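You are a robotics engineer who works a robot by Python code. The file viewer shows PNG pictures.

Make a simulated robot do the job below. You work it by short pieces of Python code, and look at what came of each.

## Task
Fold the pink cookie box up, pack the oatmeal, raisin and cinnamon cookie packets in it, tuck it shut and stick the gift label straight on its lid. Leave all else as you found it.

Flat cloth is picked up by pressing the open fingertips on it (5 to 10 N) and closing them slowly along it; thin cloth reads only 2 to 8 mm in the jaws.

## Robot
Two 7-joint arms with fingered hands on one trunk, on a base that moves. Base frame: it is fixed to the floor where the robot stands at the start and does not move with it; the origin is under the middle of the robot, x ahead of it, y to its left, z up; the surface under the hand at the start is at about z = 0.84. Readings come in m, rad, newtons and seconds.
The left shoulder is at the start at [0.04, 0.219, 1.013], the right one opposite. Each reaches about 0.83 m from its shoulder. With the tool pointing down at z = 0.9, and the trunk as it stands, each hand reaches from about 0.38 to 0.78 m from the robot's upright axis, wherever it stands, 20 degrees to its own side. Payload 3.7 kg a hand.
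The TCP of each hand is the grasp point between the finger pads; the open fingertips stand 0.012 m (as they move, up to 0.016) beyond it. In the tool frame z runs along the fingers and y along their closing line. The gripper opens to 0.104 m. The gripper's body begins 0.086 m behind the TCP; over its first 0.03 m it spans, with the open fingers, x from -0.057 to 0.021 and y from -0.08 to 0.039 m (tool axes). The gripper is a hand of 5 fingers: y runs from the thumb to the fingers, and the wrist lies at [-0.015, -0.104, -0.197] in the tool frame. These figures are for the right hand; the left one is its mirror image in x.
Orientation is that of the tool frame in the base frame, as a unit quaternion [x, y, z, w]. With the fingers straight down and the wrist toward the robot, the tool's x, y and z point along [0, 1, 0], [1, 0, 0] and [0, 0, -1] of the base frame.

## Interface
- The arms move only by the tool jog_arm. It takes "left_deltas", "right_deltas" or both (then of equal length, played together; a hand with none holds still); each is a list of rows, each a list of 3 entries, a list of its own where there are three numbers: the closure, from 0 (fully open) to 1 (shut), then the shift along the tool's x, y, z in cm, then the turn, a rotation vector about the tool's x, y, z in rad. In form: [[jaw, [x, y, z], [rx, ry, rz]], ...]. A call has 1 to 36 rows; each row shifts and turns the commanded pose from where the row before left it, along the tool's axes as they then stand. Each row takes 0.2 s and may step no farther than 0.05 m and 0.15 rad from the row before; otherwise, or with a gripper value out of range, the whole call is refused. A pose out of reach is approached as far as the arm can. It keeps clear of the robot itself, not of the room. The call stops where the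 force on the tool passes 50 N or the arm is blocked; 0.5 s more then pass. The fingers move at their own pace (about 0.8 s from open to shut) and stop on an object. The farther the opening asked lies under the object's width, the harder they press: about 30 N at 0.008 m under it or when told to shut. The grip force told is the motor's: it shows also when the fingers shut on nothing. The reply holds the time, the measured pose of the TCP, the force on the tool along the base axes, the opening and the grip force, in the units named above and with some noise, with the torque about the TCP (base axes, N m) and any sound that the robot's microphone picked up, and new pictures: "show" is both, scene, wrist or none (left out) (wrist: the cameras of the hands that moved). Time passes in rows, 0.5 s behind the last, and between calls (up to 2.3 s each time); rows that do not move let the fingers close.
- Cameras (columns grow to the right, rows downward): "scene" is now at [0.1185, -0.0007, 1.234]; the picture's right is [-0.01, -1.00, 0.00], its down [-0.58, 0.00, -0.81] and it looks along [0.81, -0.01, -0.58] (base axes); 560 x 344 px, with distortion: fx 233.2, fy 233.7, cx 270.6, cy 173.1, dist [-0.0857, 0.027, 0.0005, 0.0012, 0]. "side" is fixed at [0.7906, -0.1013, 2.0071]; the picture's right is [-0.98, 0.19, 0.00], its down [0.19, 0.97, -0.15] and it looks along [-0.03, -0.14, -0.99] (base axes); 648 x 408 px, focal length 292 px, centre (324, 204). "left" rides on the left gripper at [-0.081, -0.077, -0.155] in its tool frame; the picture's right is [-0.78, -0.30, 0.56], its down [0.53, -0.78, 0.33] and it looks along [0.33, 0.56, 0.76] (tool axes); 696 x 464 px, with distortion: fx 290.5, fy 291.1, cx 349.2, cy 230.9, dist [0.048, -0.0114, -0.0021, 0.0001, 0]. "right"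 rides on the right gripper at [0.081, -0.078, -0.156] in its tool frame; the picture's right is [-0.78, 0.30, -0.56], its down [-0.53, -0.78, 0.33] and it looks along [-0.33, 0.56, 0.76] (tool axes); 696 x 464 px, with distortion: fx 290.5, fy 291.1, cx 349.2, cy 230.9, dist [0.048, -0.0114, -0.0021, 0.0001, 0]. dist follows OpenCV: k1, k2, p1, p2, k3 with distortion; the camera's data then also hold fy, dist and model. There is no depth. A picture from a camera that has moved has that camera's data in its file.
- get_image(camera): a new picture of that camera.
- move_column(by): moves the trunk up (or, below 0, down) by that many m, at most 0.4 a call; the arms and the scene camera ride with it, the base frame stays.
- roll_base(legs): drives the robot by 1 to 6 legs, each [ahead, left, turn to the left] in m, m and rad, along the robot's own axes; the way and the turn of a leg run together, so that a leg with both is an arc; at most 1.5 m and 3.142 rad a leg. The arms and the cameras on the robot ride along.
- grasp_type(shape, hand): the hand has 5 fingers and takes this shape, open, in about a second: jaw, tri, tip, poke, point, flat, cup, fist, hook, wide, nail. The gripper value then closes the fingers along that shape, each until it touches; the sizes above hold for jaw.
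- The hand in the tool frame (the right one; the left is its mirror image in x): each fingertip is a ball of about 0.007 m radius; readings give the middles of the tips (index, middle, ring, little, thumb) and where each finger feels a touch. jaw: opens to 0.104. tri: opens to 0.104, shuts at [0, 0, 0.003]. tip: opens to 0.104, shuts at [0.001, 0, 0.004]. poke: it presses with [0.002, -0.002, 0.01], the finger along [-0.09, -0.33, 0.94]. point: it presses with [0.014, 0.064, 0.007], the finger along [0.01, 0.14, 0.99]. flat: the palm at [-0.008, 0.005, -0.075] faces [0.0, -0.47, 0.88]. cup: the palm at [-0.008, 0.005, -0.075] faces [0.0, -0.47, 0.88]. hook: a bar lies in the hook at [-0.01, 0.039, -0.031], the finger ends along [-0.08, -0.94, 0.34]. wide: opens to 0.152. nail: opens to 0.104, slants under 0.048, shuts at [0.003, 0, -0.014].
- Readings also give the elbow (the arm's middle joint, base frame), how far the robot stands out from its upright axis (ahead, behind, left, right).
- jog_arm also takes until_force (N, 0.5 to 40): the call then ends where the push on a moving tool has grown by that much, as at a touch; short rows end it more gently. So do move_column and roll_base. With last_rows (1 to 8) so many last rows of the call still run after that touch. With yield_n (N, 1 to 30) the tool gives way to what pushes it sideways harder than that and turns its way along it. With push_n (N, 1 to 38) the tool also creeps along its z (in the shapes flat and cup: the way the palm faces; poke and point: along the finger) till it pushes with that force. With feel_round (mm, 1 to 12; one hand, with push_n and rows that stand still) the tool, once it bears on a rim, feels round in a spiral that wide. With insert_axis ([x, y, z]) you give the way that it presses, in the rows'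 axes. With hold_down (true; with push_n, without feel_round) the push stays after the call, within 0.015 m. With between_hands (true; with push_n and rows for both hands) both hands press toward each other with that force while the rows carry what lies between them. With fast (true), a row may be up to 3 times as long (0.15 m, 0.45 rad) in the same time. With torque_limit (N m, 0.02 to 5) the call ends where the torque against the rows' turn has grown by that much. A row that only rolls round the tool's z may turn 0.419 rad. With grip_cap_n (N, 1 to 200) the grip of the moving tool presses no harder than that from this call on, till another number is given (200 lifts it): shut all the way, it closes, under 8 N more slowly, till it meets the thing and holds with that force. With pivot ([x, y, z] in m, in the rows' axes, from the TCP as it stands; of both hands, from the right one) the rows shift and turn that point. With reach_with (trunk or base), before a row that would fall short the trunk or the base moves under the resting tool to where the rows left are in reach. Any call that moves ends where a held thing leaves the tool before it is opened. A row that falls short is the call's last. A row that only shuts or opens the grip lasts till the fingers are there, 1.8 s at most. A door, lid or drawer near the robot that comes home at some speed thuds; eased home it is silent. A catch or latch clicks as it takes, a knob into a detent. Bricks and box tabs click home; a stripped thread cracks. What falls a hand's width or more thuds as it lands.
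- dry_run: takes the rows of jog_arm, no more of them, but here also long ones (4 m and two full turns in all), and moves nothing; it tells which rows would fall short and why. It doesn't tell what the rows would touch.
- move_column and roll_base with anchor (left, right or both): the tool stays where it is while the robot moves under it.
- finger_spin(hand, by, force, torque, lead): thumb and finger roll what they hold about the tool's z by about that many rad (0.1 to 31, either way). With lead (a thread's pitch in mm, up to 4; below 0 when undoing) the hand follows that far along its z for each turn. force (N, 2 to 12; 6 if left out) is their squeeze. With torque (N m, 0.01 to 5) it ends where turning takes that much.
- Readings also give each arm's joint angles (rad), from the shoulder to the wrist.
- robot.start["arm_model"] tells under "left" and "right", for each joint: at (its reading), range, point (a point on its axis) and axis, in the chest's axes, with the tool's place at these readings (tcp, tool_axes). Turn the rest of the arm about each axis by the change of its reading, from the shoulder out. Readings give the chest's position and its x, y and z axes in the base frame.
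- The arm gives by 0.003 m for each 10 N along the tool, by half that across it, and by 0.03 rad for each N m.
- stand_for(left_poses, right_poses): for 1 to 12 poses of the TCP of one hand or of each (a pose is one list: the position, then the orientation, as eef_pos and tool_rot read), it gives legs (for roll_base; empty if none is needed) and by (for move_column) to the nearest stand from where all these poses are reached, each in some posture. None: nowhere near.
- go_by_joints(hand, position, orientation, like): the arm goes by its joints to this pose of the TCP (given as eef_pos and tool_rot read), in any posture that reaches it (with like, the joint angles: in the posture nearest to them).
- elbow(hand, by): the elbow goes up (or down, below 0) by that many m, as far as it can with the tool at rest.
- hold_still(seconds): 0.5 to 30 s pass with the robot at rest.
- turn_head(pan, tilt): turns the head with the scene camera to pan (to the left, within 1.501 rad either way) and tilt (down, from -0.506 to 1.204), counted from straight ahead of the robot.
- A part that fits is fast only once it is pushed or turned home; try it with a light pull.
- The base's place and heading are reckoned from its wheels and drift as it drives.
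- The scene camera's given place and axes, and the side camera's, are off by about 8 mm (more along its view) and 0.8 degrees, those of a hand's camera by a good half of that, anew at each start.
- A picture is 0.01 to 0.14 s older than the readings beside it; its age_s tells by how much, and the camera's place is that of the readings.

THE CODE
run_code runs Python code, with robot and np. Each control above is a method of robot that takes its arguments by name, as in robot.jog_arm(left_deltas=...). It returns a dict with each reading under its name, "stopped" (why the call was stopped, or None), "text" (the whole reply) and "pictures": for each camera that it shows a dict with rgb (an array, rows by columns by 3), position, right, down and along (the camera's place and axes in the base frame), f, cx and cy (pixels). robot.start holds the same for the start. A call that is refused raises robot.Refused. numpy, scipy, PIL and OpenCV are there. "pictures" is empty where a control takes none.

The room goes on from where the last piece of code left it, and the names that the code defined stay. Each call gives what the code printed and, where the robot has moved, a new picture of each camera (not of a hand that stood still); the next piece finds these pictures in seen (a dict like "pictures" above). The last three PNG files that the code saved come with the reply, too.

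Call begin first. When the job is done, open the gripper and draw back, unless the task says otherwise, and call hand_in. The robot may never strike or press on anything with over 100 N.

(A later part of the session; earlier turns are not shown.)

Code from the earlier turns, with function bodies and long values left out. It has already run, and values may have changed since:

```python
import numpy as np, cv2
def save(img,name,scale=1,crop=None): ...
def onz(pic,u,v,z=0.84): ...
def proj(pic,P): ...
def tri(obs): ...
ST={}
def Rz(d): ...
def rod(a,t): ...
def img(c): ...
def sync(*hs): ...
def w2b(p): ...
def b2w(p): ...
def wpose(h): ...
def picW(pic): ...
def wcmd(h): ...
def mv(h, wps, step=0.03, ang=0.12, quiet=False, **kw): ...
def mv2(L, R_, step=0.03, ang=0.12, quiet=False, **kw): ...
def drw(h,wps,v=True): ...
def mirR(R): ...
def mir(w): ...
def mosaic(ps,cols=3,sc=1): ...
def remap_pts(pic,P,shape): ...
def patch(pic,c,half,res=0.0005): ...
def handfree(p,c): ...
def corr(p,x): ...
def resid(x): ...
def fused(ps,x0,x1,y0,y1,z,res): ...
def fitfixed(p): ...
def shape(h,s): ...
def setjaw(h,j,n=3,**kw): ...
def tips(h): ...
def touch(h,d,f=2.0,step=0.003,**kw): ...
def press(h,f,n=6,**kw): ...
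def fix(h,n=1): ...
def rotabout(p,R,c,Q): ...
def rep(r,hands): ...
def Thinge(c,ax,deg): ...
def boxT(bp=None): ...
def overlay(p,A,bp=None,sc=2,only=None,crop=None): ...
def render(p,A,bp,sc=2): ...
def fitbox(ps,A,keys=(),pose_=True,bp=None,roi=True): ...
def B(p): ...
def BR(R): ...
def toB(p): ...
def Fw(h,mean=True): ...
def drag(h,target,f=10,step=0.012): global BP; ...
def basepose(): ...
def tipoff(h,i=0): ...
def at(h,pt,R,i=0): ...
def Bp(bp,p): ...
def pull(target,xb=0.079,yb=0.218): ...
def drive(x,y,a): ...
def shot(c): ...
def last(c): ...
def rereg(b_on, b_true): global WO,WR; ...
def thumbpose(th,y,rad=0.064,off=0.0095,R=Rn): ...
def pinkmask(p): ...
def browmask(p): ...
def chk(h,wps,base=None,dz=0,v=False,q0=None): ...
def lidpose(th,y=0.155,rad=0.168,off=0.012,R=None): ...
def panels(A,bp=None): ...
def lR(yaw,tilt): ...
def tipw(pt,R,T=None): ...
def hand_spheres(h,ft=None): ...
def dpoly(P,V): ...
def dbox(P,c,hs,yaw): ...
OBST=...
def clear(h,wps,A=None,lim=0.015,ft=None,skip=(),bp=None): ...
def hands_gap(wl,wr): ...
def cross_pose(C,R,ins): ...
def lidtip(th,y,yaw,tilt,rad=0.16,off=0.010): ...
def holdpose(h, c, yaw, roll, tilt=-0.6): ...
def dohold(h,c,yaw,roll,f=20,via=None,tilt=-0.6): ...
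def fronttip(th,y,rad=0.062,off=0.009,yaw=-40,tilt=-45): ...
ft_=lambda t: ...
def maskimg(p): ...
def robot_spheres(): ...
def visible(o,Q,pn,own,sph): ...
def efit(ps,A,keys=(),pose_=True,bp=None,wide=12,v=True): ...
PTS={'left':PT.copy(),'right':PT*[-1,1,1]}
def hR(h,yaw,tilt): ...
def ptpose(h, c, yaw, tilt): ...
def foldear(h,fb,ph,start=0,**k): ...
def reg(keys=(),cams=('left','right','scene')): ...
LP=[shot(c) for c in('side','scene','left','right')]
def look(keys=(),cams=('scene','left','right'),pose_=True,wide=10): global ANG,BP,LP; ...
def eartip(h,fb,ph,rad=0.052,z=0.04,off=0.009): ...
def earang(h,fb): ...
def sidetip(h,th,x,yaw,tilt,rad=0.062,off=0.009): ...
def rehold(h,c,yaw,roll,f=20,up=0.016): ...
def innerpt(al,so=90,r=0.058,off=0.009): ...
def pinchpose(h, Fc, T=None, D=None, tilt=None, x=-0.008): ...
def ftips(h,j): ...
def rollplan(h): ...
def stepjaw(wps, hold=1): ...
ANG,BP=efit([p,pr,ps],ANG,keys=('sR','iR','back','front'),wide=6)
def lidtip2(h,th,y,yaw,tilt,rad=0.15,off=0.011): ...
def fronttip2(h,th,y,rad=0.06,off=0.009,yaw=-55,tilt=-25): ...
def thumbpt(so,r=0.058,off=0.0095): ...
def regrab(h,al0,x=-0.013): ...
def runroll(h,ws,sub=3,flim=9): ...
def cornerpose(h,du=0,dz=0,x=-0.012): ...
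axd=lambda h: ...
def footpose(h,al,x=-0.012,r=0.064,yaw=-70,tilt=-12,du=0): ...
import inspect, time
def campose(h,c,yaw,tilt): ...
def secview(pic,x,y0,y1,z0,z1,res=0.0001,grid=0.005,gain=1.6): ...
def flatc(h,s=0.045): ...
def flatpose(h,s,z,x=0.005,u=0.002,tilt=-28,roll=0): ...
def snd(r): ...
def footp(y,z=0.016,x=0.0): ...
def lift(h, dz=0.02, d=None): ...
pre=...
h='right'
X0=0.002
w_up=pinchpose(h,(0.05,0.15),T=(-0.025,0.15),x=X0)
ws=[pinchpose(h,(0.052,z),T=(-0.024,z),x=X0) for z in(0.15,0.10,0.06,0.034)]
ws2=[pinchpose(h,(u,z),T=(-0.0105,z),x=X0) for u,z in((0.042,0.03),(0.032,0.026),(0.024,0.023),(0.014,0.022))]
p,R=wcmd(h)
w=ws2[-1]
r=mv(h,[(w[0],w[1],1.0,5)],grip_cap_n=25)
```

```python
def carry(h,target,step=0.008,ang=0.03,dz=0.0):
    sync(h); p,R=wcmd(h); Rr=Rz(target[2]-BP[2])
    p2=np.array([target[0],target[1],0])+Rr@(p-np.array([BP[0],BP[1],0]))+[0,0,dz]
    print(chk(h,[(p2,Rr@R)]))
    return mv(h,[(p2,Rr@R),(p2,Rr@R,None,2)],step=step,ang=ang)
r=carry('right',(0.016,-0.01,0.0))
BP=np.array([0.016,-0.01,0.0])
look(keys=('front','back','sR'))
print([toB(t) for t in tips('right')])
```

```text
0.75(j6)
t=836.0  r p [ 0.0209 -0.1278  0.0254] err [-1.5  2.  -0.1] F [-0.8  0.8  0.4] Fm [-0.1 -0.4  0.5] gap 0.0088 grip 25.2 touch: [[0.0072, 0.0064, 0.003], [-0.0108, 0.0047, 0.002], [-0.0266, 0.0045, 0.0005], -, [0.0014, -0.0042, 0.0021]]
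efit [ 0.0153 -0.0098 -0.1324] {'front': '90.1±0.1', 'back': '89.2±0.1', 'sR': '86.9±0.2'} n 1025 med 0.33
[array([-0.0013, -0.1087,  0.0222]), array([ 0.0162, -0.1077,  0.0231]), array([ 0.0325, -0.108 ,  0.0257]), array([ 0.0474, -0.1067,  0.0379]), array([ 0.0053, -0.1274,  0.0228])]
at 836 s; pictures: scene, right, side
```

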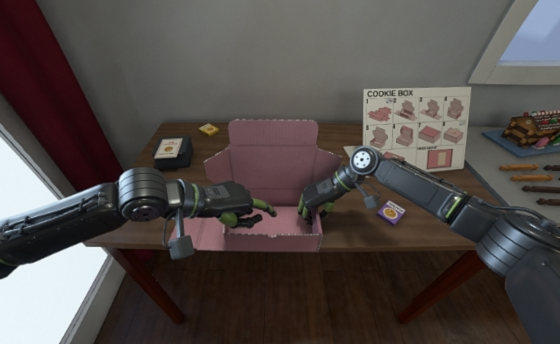

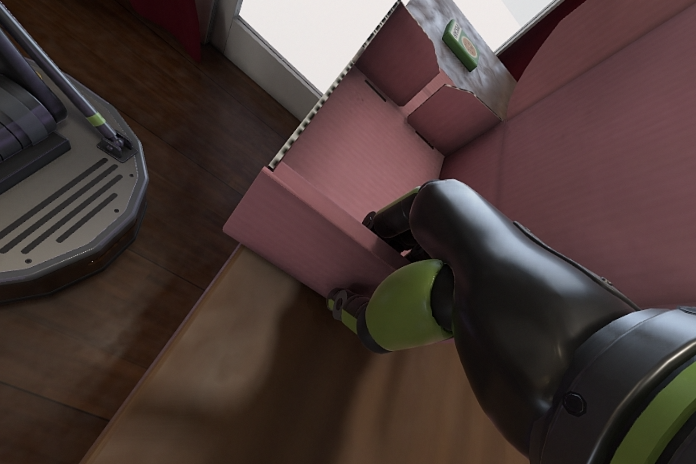

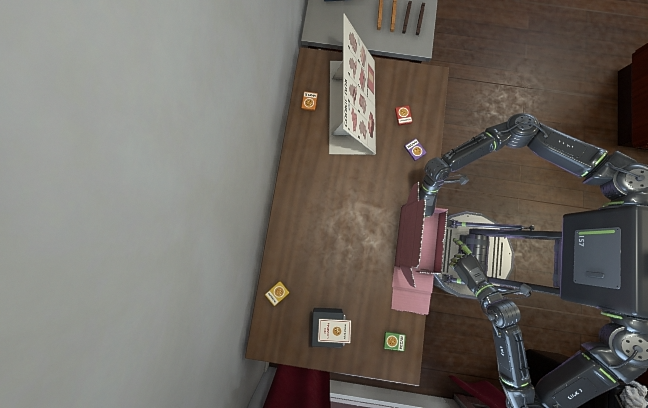

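```python
r=carry('right',(0.032,-0.0,0.0)); BP=np.array([0.032,0.0,0.0])
look(keys=('front','back','sR'))
FLAT={'right':np.array([[0.0114,0.0921,-0.0206],[-0.0102,0.104,-0.0182],[-0.032,0.0911,-0.0189],[-0.0527,0.0718,-0.0326],[0.0472,0.0523,-0.0451]])}
FLAT['left']=FLAT['right']*[-1,1,1]
def xflat(h,z,x=-0.042,u=0.002,yaw=-60,tilt=-34,s=0.1):
    # the middle finger's pad of hand h on the ridge of the OTHER side's wall
    sg=1 if h=='left' else -1
    R=BR(hR(h,yaw,tilt)); c=np.array([0.0102*sg,0.005+0.88*s,-0.075+0.47*s])
    return (B((x,-sg*(0.118-u),z))-R@c,R)
def gap2(wl,wr,fl=None,fr=None):
    Pl,rl,nl=hand_spheres('left',fl);Pr,rr,nr=hand_spheres('right',fr)
    A=wl[0]+Pl@wl[1].T;Bq=wr[0]+Pr@wr[1].T; D=np.linalg.norm(A[:,None]-Bq[None],axis=2)-rl[:,None]-rr[None]; i,j=np.unravel_index(D.argmin(),D.shape)
    return '%.0fmm %s/%s'%(D[i,j]*1000,nl[i],nr[j])
ANG['iR']=180
for yaw in(-45,-55,-65):
  for x in(-0.04,-0.048):
    ws=[xflat('left',z,x=x,yaw=yaw) for z in(0.12,0.087)]
    print(yaw,x,chk('left',ws),[gap2(w,wpose('right'),FLAT['left']) for w in ws]); clear('left',ws,ft=FLAT['left'],skip=('iR','sR','eFR'))
```

```text
0.73(j6)
t=837.1  r p [ 0.0372 -0.1192  0.0255] err [-0.6 -1.2  0.1] F [-0.5  0.2  0.3] Fm [-0.5 -0.1  0.3] gap 0.0088 grip 24.7 touch: [[0.0068, 0.0062, 0.0032], [-0.011, 0.0052, 0.0026], [-0.0268, 0.004, 0.0003], -, [0.0011, -0.0044, 0.0018]]
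efit [ 0.0332 -0.0015 -0.2641] {'front': '90.1±0.1', 'back': '89.1±0.1', 'sR': '86.7±0.3'} n 979 med 0.30
-45 -0.04 0.51(j4) 0.59(j4) ['1mm ring/palm', '7mm little/index']
l clear: front 5mm palm@1
-45 -0.048 0.49(j4) 0.57(j4) ['8mm ring/palm', '14mm little/index']
l clear: front 5mm index@1
-55 -0.04 0.58(j4) 0.66(j4) ['-1mm little/index', '-1mm little/index']
l clear: front 2mm palm@1
-55 -0.048 0.56(j4) 0.64(j4) ['5mm little/index', '6mm little/index']
l clear: front 4mm palm@1
-65 -0.04 0.70(j4) 0.78(j4) ['-8mm little/index', '-8mm little/index']
l clear: front -3mm palm@1
-65 -0.048 0.67(j4) 0.75(j4) ['-2mm little/palm', '-2mm little/index']
l clear: front -1mm palm@1
at 837 s; pictures: scene, right, side
```

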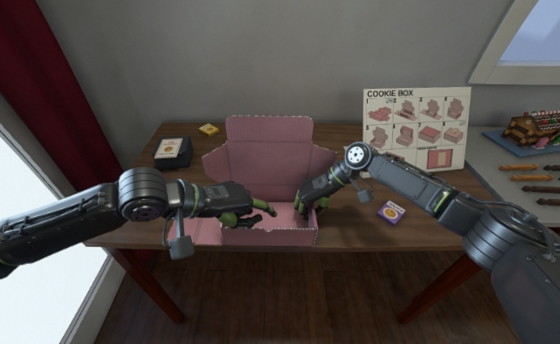

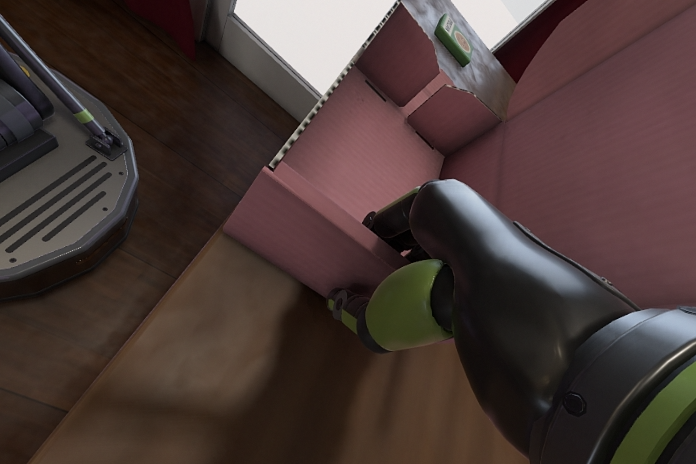

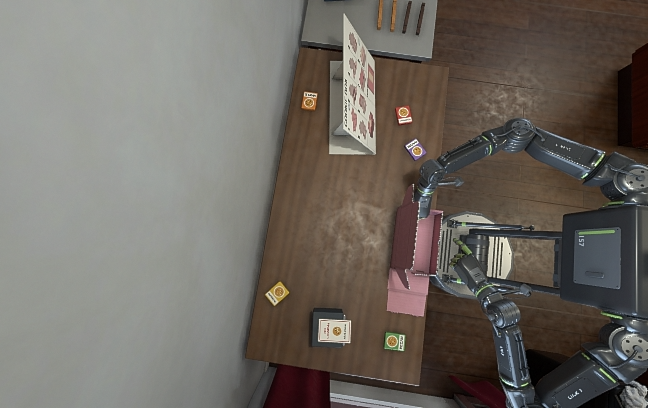

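```python
def ridgep(h,z,x=-0.045,u=0.002,yaw=-35,tilt=0): return ptpose(h,(x,-(0.118-u),z),yaw,tilt)
for yaw,tilt in((-20,0),(-35,0),(-35,-10),(-50,0)):
    ws=[ridgep('left',z,yaw=yaw,tilt=tilt) for z in(0.12,0.088)]
    print(yaw,tilt,chk('left',ws),[gap2(w,wpose('right')) for w in ws]); clear('left',ws,skip=('iR','sR','eFR'))
```

```text
-20 0 0.57(j6) 0.60(j6) ['20mm index/palm', '19mm index/palm']
l clear: ok
-35 0 0.60(j4) 0.62(j4) ['20mm index/palm', '19mm index/palm']
l clear: ok
-35 -10 0.49(j4) 0.52(j4) ['20mm index/palm', '23mm index/palm']
l clear: ok
-50 0 0.67(j4) 0.69(j4) ['19mm index/palm', '18mm index/palm']
l clear: ok
at 837 s; pictures: none, as the robot has not moved
```

```python
sync('left')
kw=dict(yaw=-25,tilt=-3)
w=[ridgep('left',0.15,x=-0.085,u=0.04,**kw),ridgep('left',0.11,x=-0.05,**kw),ridgep('left',0.099,**kw)]
print(chk('left',w),[gap2(a,wpose('right')) for a in w]); clear('left',w); drw('left',w)
mv('left',w+[w[-1]+(None,3)]); fix('left')
p,R=wcmd('right'); r=mv('right',[(p,R,1.0,3)],grip_cap_n=7)
print(toB(tips('left')[0]))
pr=shot('right'); save(overlay(pr,ANG,sc=5,crop=(200,110,400,290),only=('sR','iR','front')),'a.png',1)
pl=shot('left'); save(pl['rgb'],'b.png',4,(240,100,460,320))
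```

```text
0.32(j4) 0.54(j4) 0.56(j4) ['67mm index/palm', '25mm index/palm', '21mm index/palm']
l clear: sR 10mm index@2, iR 8mm index@2
left every row is in reach
t=839.8  l p [-0.0589 -0.0803  0.0958] err [ 3.5 -1.7  0.6] F [-0.7  0.4 -0.3] Fm [ 0.3 -0.5 -0.1] gap 0.0000
t=841.6  r p [ 0.0373 -0.121   0.026 ] err [-0.5 -3.   0.6] F [0.2 0.5 1. ] Fm [-0.3  0.4  1. ] gap 0.0094 grip 6.9 touch: [[0.0062, 0.0047, 0.0034], [-0.0097, 0.0037, 0.0026], [-0.0271, 0.0031, -0.0003], -, [-0.0004, -0.005, 0.0025]]
[-0.0461 -0.1158  0.0978]
at 842 s; pictures: scene, left, side, a.png, b.png
```

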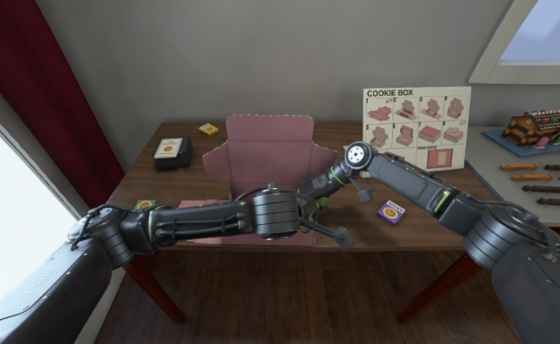

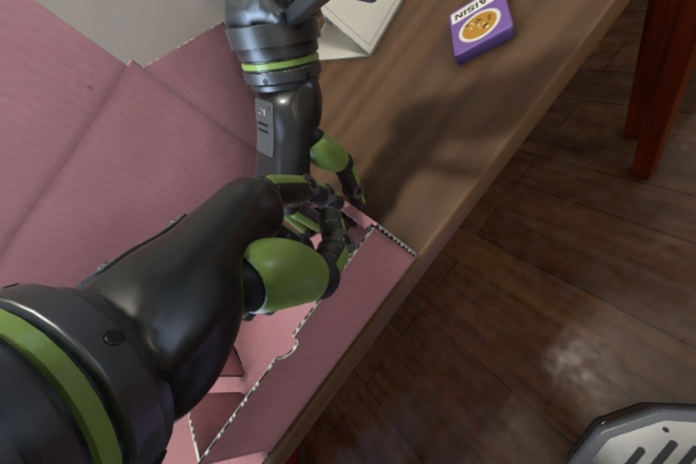

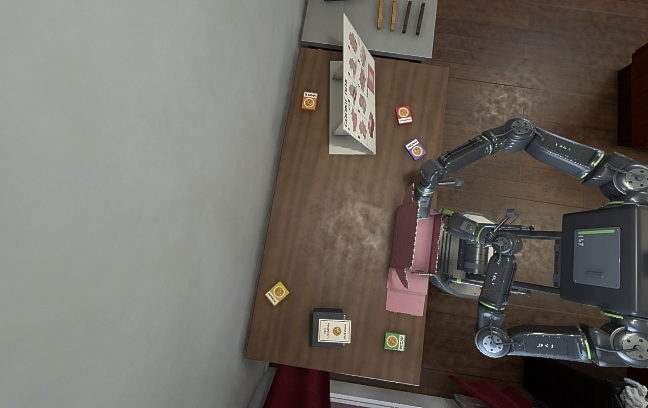

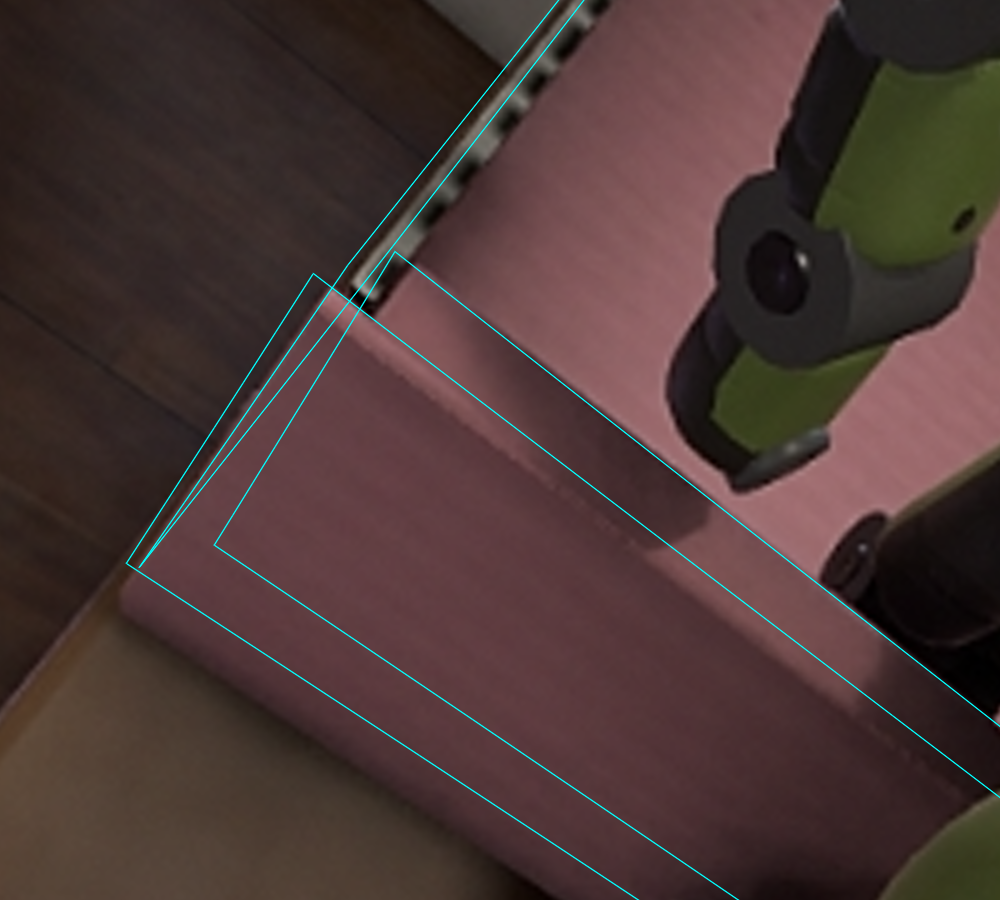

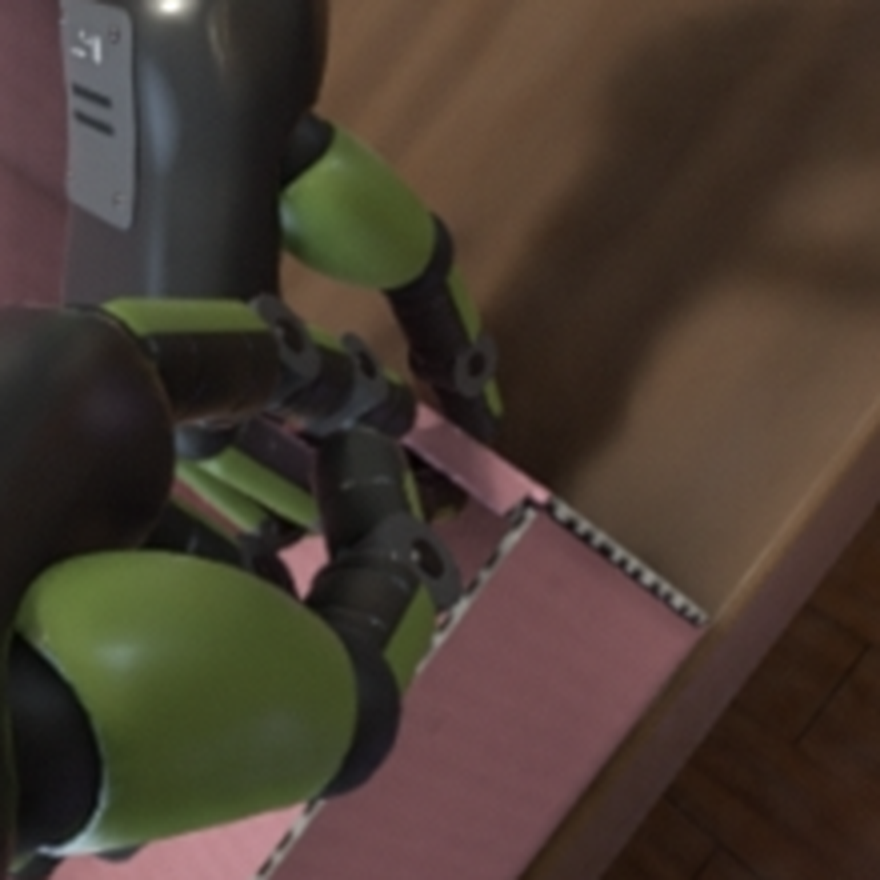

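```python
def tr2(a,b):
    o=tri([(pr,)+tuple(a),(pl,)+tuple(b)]) 
    return o
try:
    print(tr2((283,162.4),(366.2,228.8))); print(tr2((349,192),(336.3,201.3)))
except Exception as e: print(e)
print(toB(np.array(pl['position'])),toB(np.array(pr['position'])))
print(proj(pr,tips('left')[0]),proj(pl,tips('left')[0]))
for z in(0.080,0.082,0.084): print(z,toB(onz(pr,283,162.4,z)),toB(onz(pl,366.2,228.8,z)),toB(onz(pr,341,210,z)))
```

```text
(array([-0.0391, -0.1148,  0.0798]), [np.float64(0.0002856144252728864), np.float64(0.00028561442527293244)])
(array([-0.0105, -0.1185,  0.0961]), [np.float64(0.0002958261003441332), np.float64(0.00029582610034413893)])
[-0.2178 -0.1157  0.253 ] [-0.0716 -0.2007  0.1858]
[[347.7536 183.4147]] [[336.3458 203.3187]]
0.08 [-0.0719 -0.1141  0.08  ] [-0.0716 -0.1135  0.08  ] [-0.0378 -0.115   0.08  ]
0.082 [-0.0719 -0.1157  0.082 ] [-0.0733 -0.1135  0.082 ] [-0.0384 -0.1166  0.082 ]
0.084 [-0.0719 -0.1173  0.084 ] [-0.0749 -0.1135  0.084 ] [-0.0391 -0.1182  0.084 ]
at 842 s; pictures: none, as the robot has not moved
```

```python
p,R=wcmd('left'); mv('left',[(p+[0,0.0018,-0.003],R,None,3)])
r=touch('left',(0,0,-0.02),f=3,step=0.002); print(toB(tips('left')[0]),snd(r))
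for f in(12,22,32):
    r=press('left',f,n=6,insert_axis=axd('left'),hold_down=True); print(f,toB(tips('left')[0]),snd(r),Fw('right'),ST['right_finger_gap'])
    if snd(r) or r['stopped'] or toB(tips('left')[0])[2]<0.08: break
pr=shot('right'); save(pr['rgb'],'a.png',5,(200,110,400,290))
```

```text
t=842.5  l p [-0.0674 -0.0777  0.0923] err [-5.  -1.   0.1] F [ 0.6 -0.1 -0.2] gap 0.0000
t=844.3 STOP: stopped in row 6 (left hand): the force on the tool changed by as much as was asked; the commanded pose now li  l p [-0.066  -0.076   0.0836] F [-0.3 -1.   1.1] gap 0.0961 touch: [[-0.0151, 0.063, 0.0042], -, -, -, -]
[-0.047  -0.1145  0.0873] []
t=845.9  l p [-0.065  -0.0765  0.0801] F [-2.8  2.2 10.7] Fm [-2.2  1.4  8.9] gap 0.0002 touch: [[-0.0143, 0.0645, 0.0039], -, -, -, -]
12 [-0.046  -0.1149  0.0857] [] [ 0.2837  0.0976 -0.3   ] 0.006
t=847.6  l p [-0.0655 -0.0776  0.0783] F [-4.2  2.5 21.3] Fm [-4.7  2.3 18.1] gap 0.0002 touch: [[-0.0145, 0.0675, 0.0034], -, -, -, -]
   | heard: click, click
22 [-0.0464 -0.1166  0.0869] ['heard: click, click'] [ 1.7949 -2.4491 -0.2   ] 0.0066
at 848 s; pictures: scene, right, left, side, a.png
```

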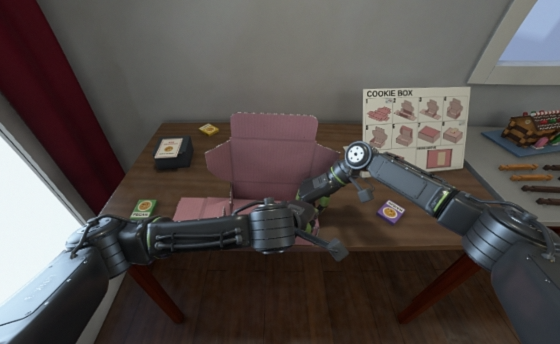

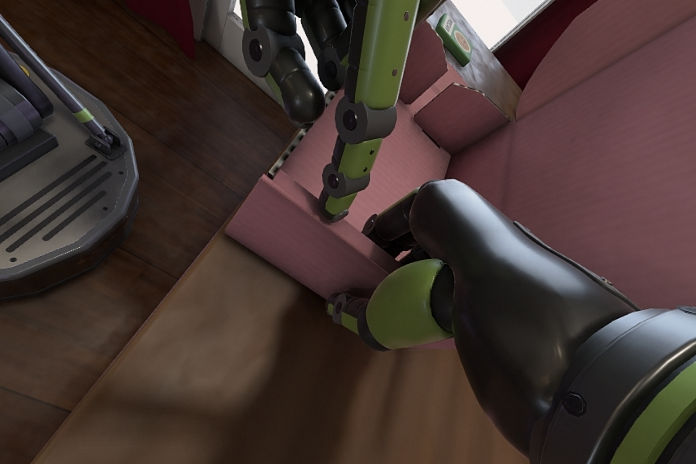

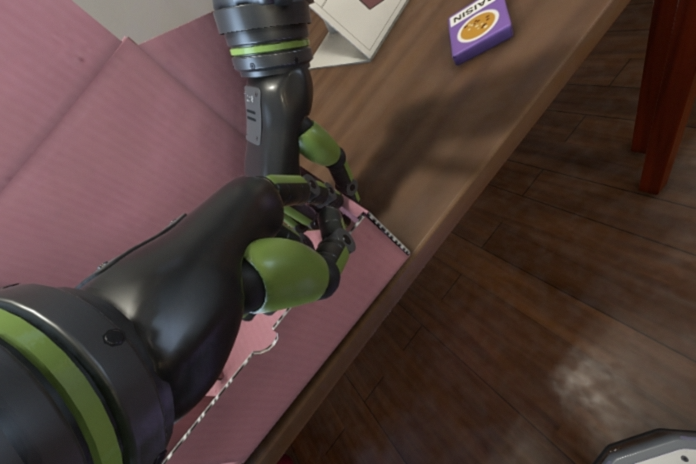

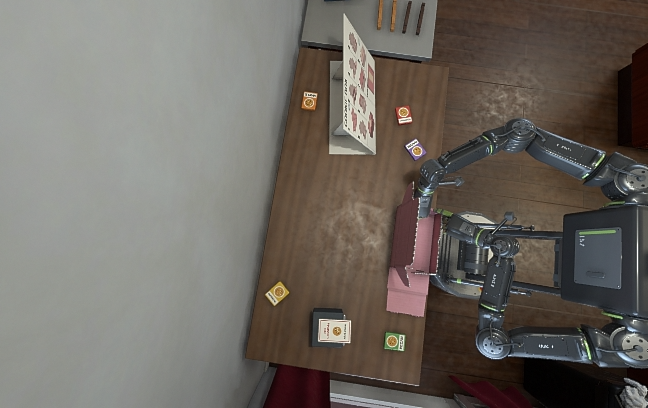

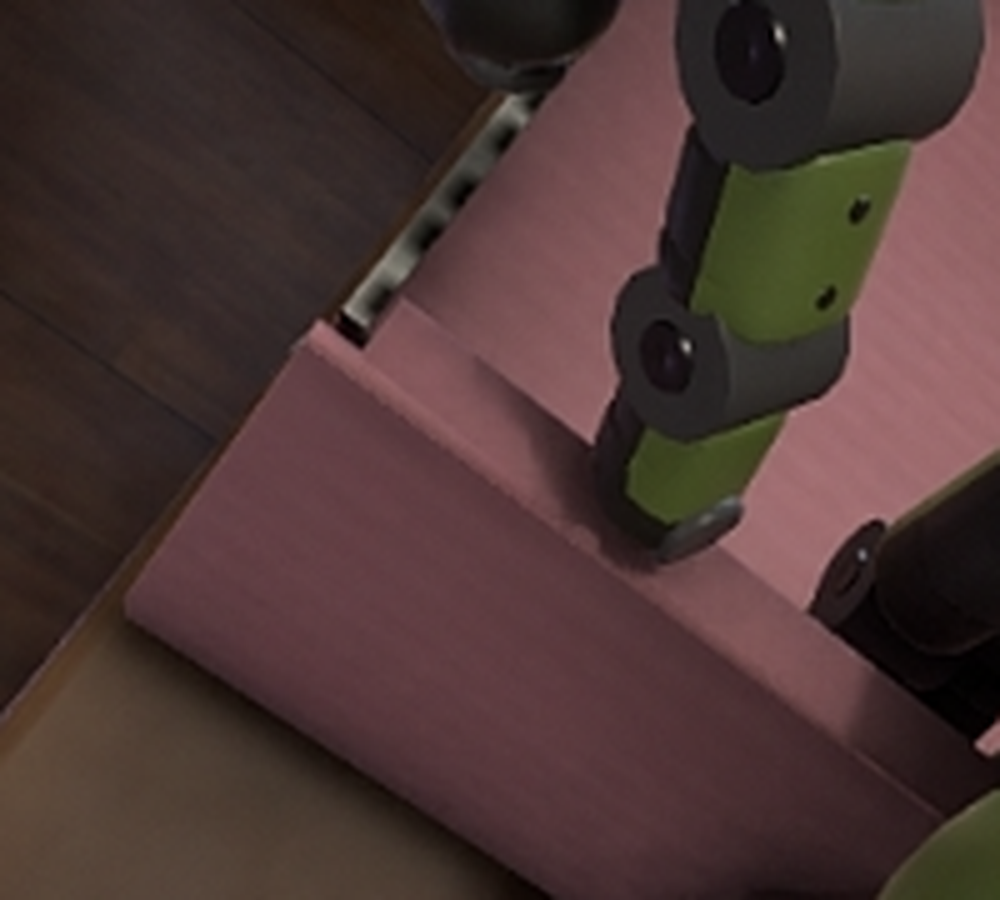

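```python
r=press('left',27,n=4,insert_axis=axd('left'),hold_down=True); print(toB(tips('left')[0]),snd(r))
r=lift('left',0.02); print(snd(r))
kw=dict(yaw=-25,tilt=-3)
r=mv('left',[ridgep('left',0.125,x=-0.055,**kw),ridgep('left',0.15,x=-0.085,u=0.04,**kw),ptpose('left',(-0.045,0.03,0.15),-70,-14)]); print(snd(r))
sync('right'); p,R=wcmd('right')
r=mv('right',[(p,R,0.82,3),(p,R,0.55,5)]); print(snd(r))
look(keys=('front','back','sR'))
save(LP[1]['rgb'],'a.png',4,(300,60,500,260))
```

```text
t=848.9  l p [-0.0668 -0.0789  0.0765] F [-4.   3.3 26.1] Fm [-5.3  3.  24.4] gap 0.0002 touch: [[-0.0135, 0.0659, 0.0026], -, -, -, -]
[-0.0478 -0.1178  0.0861] []
t=850.2  l p [-0.0632 -0.0785  0.0921] F [-0.2 -0.9 -0.5] gap 0.0962
[]
t=853.5  l p [-0.0215  0.0906  0.1326] err [-2.5  0.9 -1.8] F [ 0.   0.  -0.4] gap 0.0962
[]
t=856.4  r p [ 0.0379 -0.1182  0.0263] F [0.1 0.1 0.5] Fm [-0.   0.1 -0. ] gap 0.0462
[]
efit [ 0.0359 -0.0019 -1.1825] {'front': '90.0±0.1', 'back': '89.4±0.1', 'sR': '87.0±0.3'} n 1133 med 0.30
at 856 s; pictures: scene, right, left, side, a.png
```

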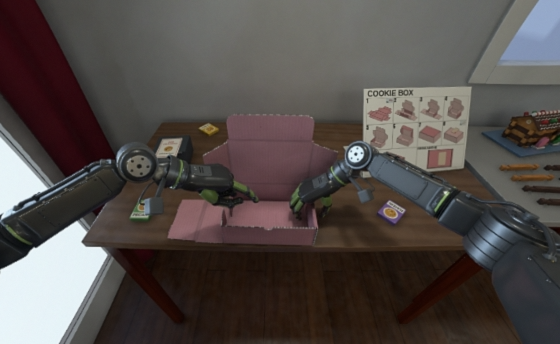

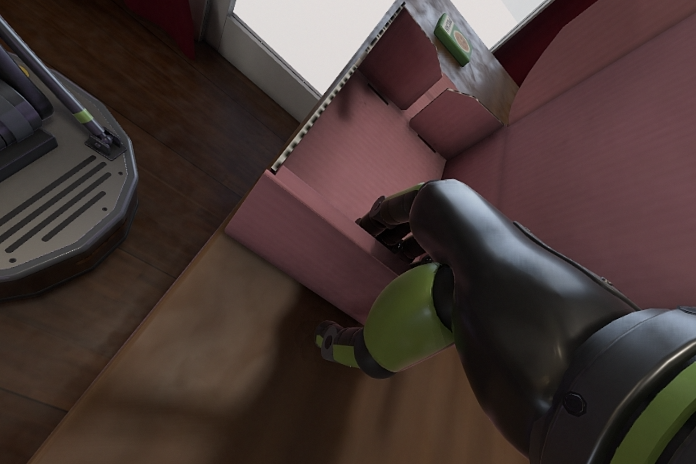

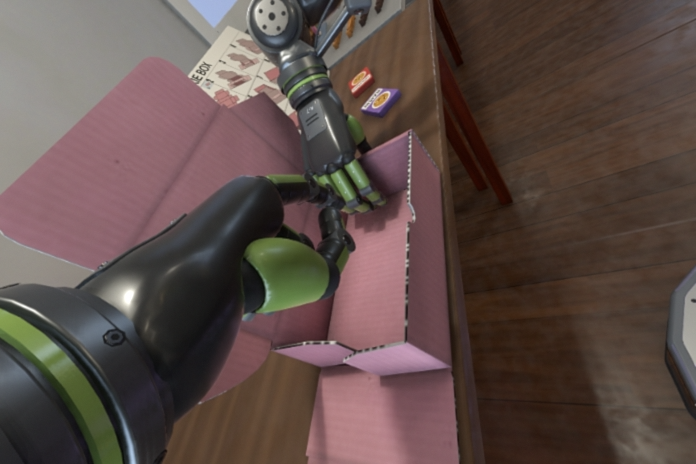

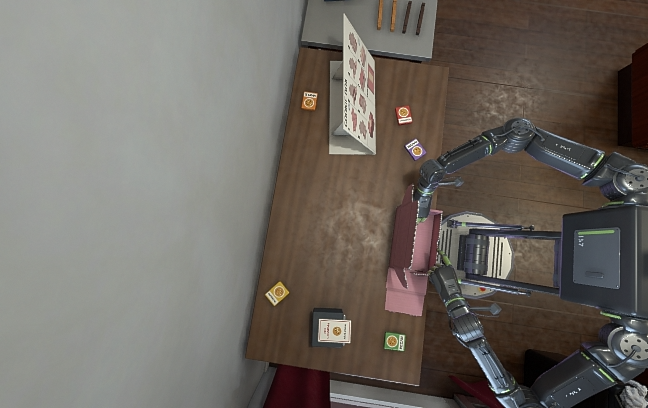

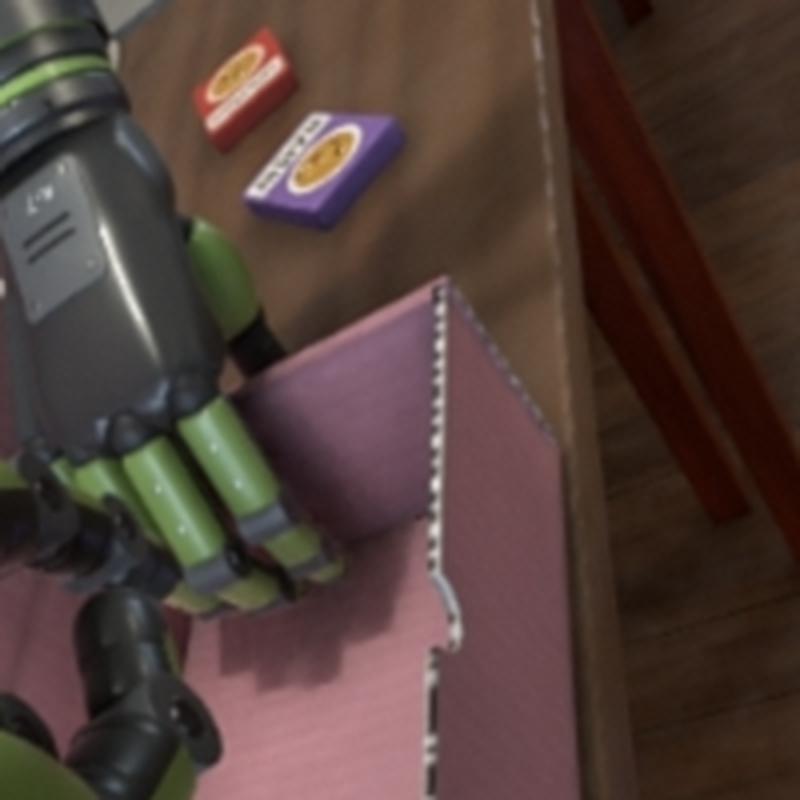

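```python
p,R=wcmd('right')
r=mv('right',[(p,R,1.0,6)],grip_cap_n=20)
look(keys=())
r=carry('right',(-0.007,-0.03,0.5)); BP=np.array([-0.007,-0.03,0.5])
sync('right'); p,R=wcmd('right'); r=mv('right',[(p,R,0.6,5)]); print(snd(r))
look(keys=('front','back','sR','dL','eFL','eBL','lid'))
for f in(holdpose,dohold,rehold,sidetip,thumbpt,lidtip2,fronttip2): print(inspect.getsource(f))
print(OBST); print(PTS); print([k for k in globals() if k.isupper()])
```

```text
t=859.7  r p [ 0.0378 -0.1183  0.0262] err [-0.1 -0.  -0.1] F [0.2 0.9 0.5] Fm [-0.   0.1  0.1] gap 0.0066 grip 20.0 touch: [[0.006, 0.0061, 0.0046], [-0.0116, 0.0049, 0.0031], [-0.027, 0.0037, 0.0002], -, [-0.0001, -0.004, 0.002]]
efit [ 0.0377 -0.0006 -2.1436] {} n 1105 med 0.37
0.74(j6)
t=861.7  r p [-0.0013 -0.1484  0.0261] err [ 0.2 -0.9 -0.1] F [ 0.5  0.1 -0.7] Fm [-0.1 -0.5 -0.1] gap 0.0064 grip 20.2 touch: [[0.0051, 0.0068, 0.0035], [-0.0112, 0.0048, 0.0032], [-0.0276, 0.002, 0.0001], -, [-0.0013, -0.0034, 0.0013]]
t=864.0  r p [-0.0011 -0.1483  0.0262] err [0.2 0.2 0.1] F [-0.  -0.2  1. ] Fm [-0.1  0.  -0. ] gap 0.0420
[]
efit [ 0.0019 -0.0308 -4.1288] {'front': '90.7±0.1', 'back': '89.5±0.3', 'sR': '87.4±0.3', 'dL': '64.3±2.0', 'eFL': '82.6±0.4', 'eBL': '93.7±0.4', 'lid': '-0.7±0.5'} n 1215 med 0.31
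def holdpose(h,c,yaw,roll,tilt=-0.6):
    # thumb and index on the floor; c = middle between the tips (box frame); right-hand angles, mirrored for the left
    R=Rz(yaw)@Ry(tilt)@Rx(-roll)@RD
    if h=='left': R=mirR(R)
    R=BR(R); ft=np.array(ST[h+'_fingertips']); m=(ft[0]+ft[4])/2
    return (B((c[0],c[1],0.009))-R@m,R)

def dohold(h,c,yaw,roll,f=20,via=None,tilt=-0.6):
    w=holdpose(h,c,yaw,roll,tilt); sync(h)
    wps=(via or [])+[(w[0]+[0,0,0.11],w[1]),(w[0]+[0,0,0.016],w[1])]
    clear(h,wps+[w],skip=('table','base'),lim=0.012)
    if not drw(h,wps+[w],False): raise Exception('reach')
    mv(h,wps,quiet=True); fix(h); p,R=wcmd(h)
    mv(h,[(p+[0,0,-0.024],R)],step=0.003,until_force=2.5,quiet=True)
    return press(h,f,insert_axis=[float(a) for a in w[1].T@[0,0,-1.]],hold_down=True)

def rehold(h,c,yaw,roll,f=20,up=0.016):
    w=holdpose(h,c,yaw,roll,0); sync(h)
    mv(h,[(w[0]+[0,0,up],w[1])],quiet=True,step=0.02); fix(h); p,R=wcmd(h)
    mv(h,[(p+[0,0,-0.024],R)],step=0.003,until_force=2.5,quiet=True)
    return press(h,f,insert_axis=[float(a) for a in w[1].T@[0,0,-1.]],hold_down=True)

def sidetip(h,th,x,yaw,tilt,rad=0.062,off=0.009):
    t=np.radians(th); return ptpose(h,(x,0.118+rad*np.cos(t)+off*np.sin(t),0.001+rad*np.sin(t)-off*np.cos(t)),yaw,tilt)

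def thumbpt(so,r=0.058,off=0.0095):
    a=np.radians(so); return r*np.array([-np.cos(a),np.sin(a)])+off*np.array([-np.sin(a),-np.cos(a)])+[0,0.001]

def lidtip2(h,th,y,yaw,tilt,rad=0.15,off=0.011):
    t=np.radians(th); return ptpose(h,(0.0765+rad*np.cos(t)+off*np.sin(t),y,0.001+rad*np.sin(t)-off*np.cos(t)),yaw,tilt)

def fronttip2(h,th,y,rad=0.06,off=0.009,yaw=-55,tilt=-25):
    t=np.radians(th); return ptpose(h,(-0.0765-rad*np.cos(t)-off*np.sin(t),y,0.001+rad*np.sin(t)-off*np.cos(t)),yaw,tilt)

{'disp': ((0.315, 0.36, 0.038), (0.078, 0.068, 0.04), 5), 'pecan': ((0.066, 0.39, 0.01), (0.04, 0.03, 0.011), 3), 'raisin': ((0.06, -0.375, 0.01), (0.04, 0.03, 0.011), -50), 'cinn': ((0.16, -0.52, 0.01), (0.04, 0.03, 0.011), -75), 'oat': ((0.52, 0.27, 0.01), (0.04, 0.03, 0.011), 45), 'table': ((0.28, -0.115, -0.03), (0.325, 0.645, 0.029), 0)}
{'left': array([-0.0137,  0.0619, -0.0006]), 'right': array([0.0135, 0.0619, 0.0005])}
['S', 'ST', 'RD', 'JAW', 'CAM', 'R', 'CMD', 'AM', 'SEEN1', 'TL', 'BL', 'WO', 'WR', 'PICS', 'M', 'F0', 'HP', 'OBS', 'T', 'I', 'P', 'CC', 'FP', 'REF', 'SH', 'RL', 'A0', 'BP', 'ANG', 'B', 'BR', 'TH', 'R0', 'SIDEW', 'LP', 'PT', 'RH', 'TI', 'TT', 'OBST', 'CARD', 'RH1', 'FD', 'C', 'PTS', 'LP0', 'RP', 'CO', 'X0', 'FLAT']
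at 864 s; pictures: scene, right, side
```

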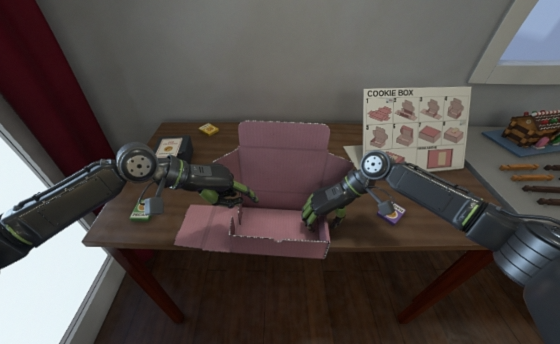

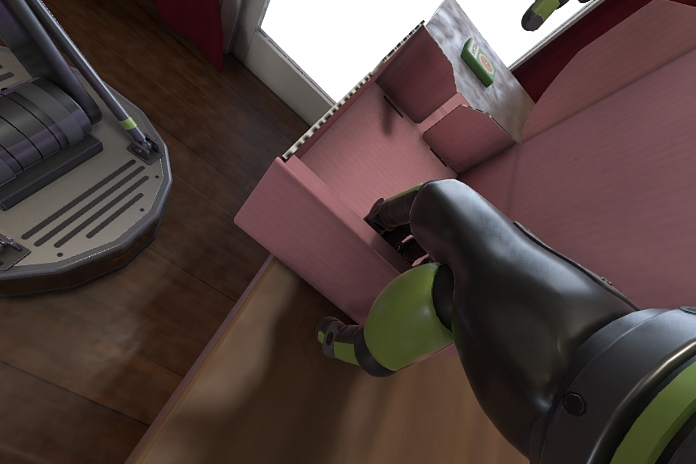

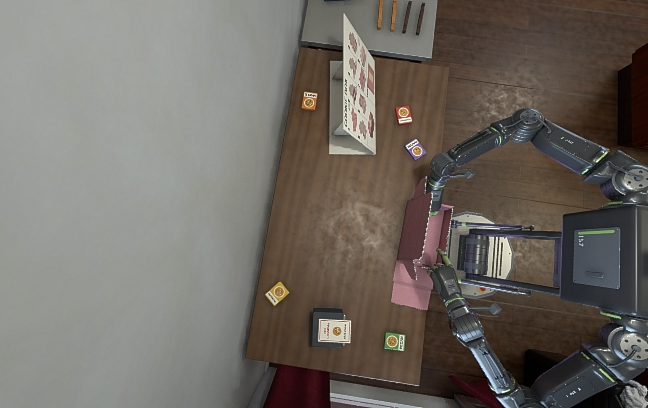

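```python
sync('left'); p,R=wcmd('left'); print(Fw('left'))
w=[(p+[-0.05,0.02,0.01],R),ptpose('left',(-0.06,0.15,0.15),-15,-35)]
print(chk('left',w)); ANG['dL']=23; ANG['eFL']=93; clear('left',[wpose('left')]+w,lim=0.03); drw('left',w)
mv('left',w)
look(keys=('front','back','sR','dL','eFL','eBL','lid'))
save(overlay(LP[1],ANG,sc=1.5),'a.png',1); save(overlay(LP[0],ANG,sc=4,crop=(140,100,400,290)),'b.png',1)
```

```text
[ 0.3751  0.4464 -0.2   ]
0.47(j4) X0.006/0.03(j4)
l clear: ok
left every row is in reach
t=866.4  l p [-0.0885  0.1522  0.1153] err [ 1.7 -0.5  1.3] F [ 0.1 -0.5  0.6] gap 0.0962
efit [ 0.0037 -0.0297 -4.1457] {'front': '89.0±0.2', 'back': '91.5±0.3', 'sR': '86.3±0.3', 'dL': '27.3±0.5', 'eFL': '93.7±0.4', 'eBL': '94.4±0.4', 'lid': '-3.2±0.5'} n 1247 med 0.31
at 866 s; pictures: scene, left, side, a.png, b.png
```

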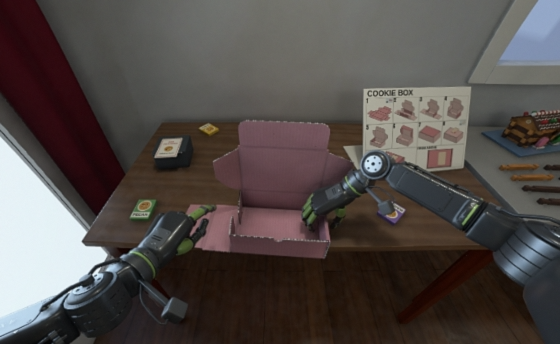

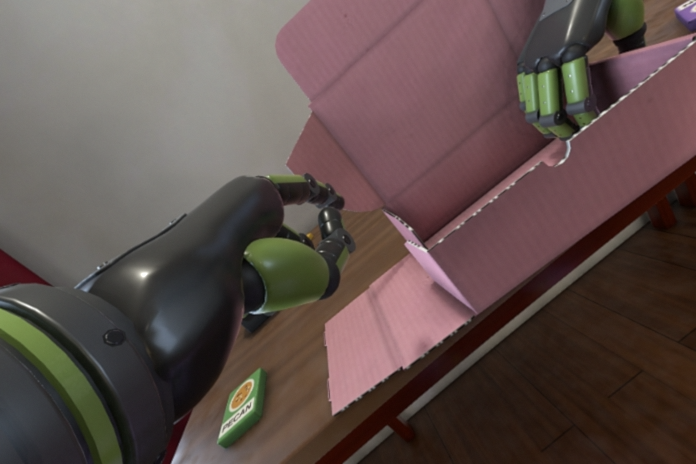

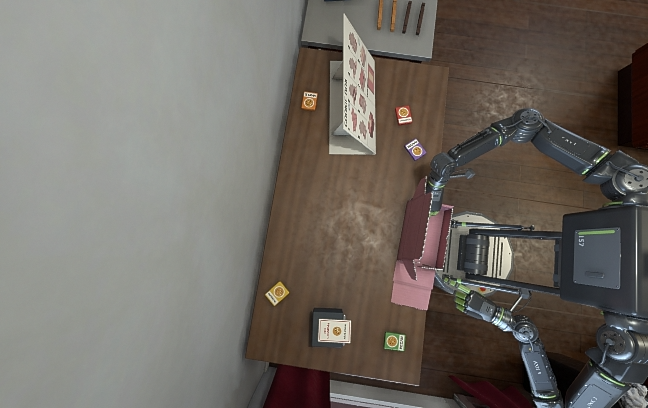

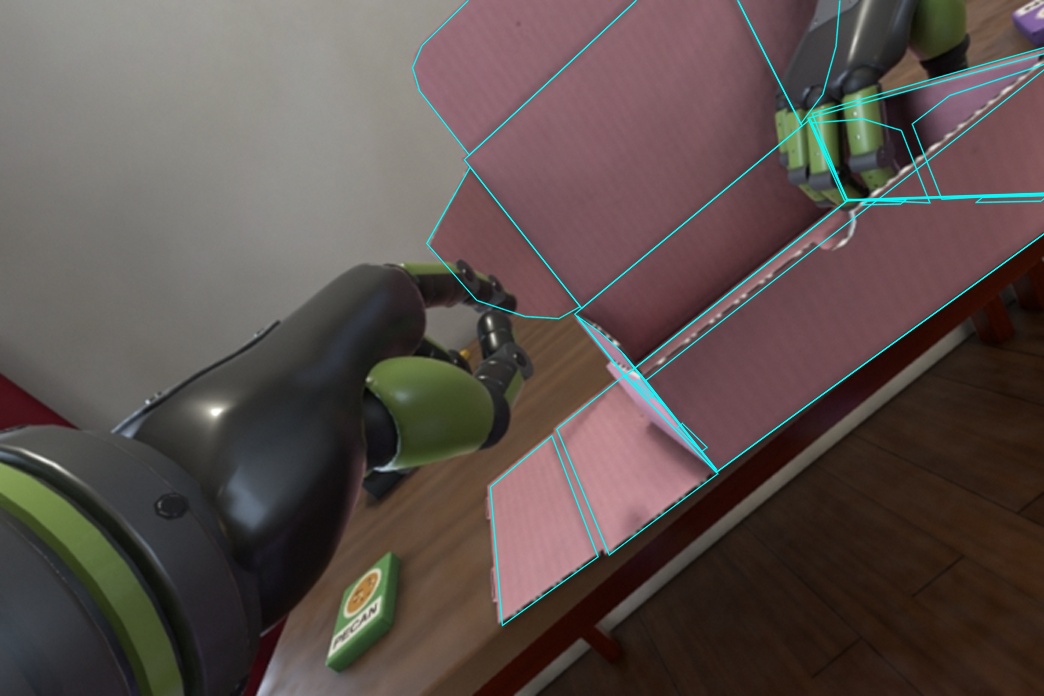

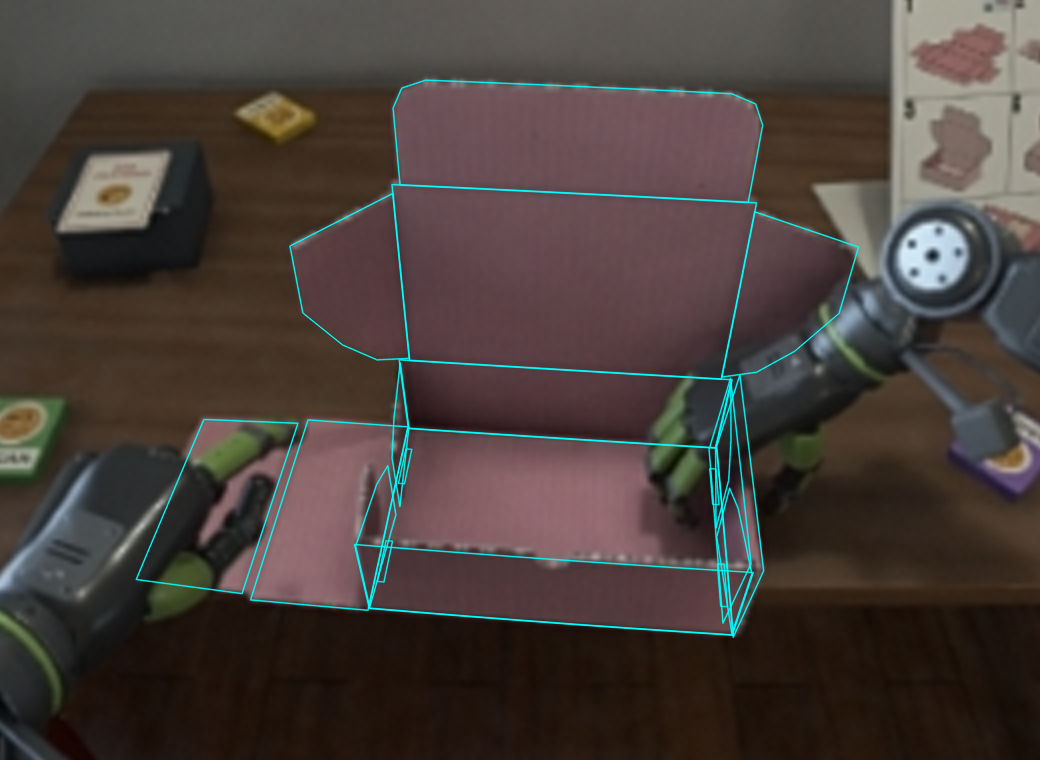

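```python
ANG['eFL']=83
p,R=wcmd('right')
r=mv('right',[(p,R,1.0,6)],grip_cap_n=25)
look(keys=())
r=carry('right',(-0.008,-0.03,3.0),step=0.004,ang=0.02); BP=np.array([-0.008,-0.03,1.0])
look(keys=('eFL',))
print(B((-0.078,0.19,0)))
```

```text
t=868.9  r p [-0.001  -0.1475  0.028 ] err [0.3 1.  1.9] F [ 1.  -0.3  0.8] Fm [ 0.2 -0.1  0.1] gap 0.0095 grip 25.5 touch: [[0.0093, 0.0079, 0.0037], [-0.0102, 0.0046, 0.002], [-0.0279, 0.0026, 0.0009], -, [0.0012, -0.0012, 0.001]]
efit [ 0.0006 -0.028  -3.1236] {} n 1233 med 0.32
0.66(j6)
t=871.0  r p [ 0.0033 -0.1496  0.0267] err [ 0.2 -0.6 -1.3] F [-0.2 -0.4 -0.1] Fm [-0.2 -0.  -0.2] gap 0.0082 grip 25.4 touch: [[0.0094, 0.0076, 0.004], [-0.0106, 0.0048, 0.0021], [-0.027, 0.0024, 0.0002], -, [0.001, -0.0029, 0.0016]]
efit [-0.0094 -0.0314  4.4979] {'eFL': '82.8±0.3'} n 1242 med 0.32
[-0.102   0.1519  0.    ]
at 871 s; pictures: scene, right, side
```

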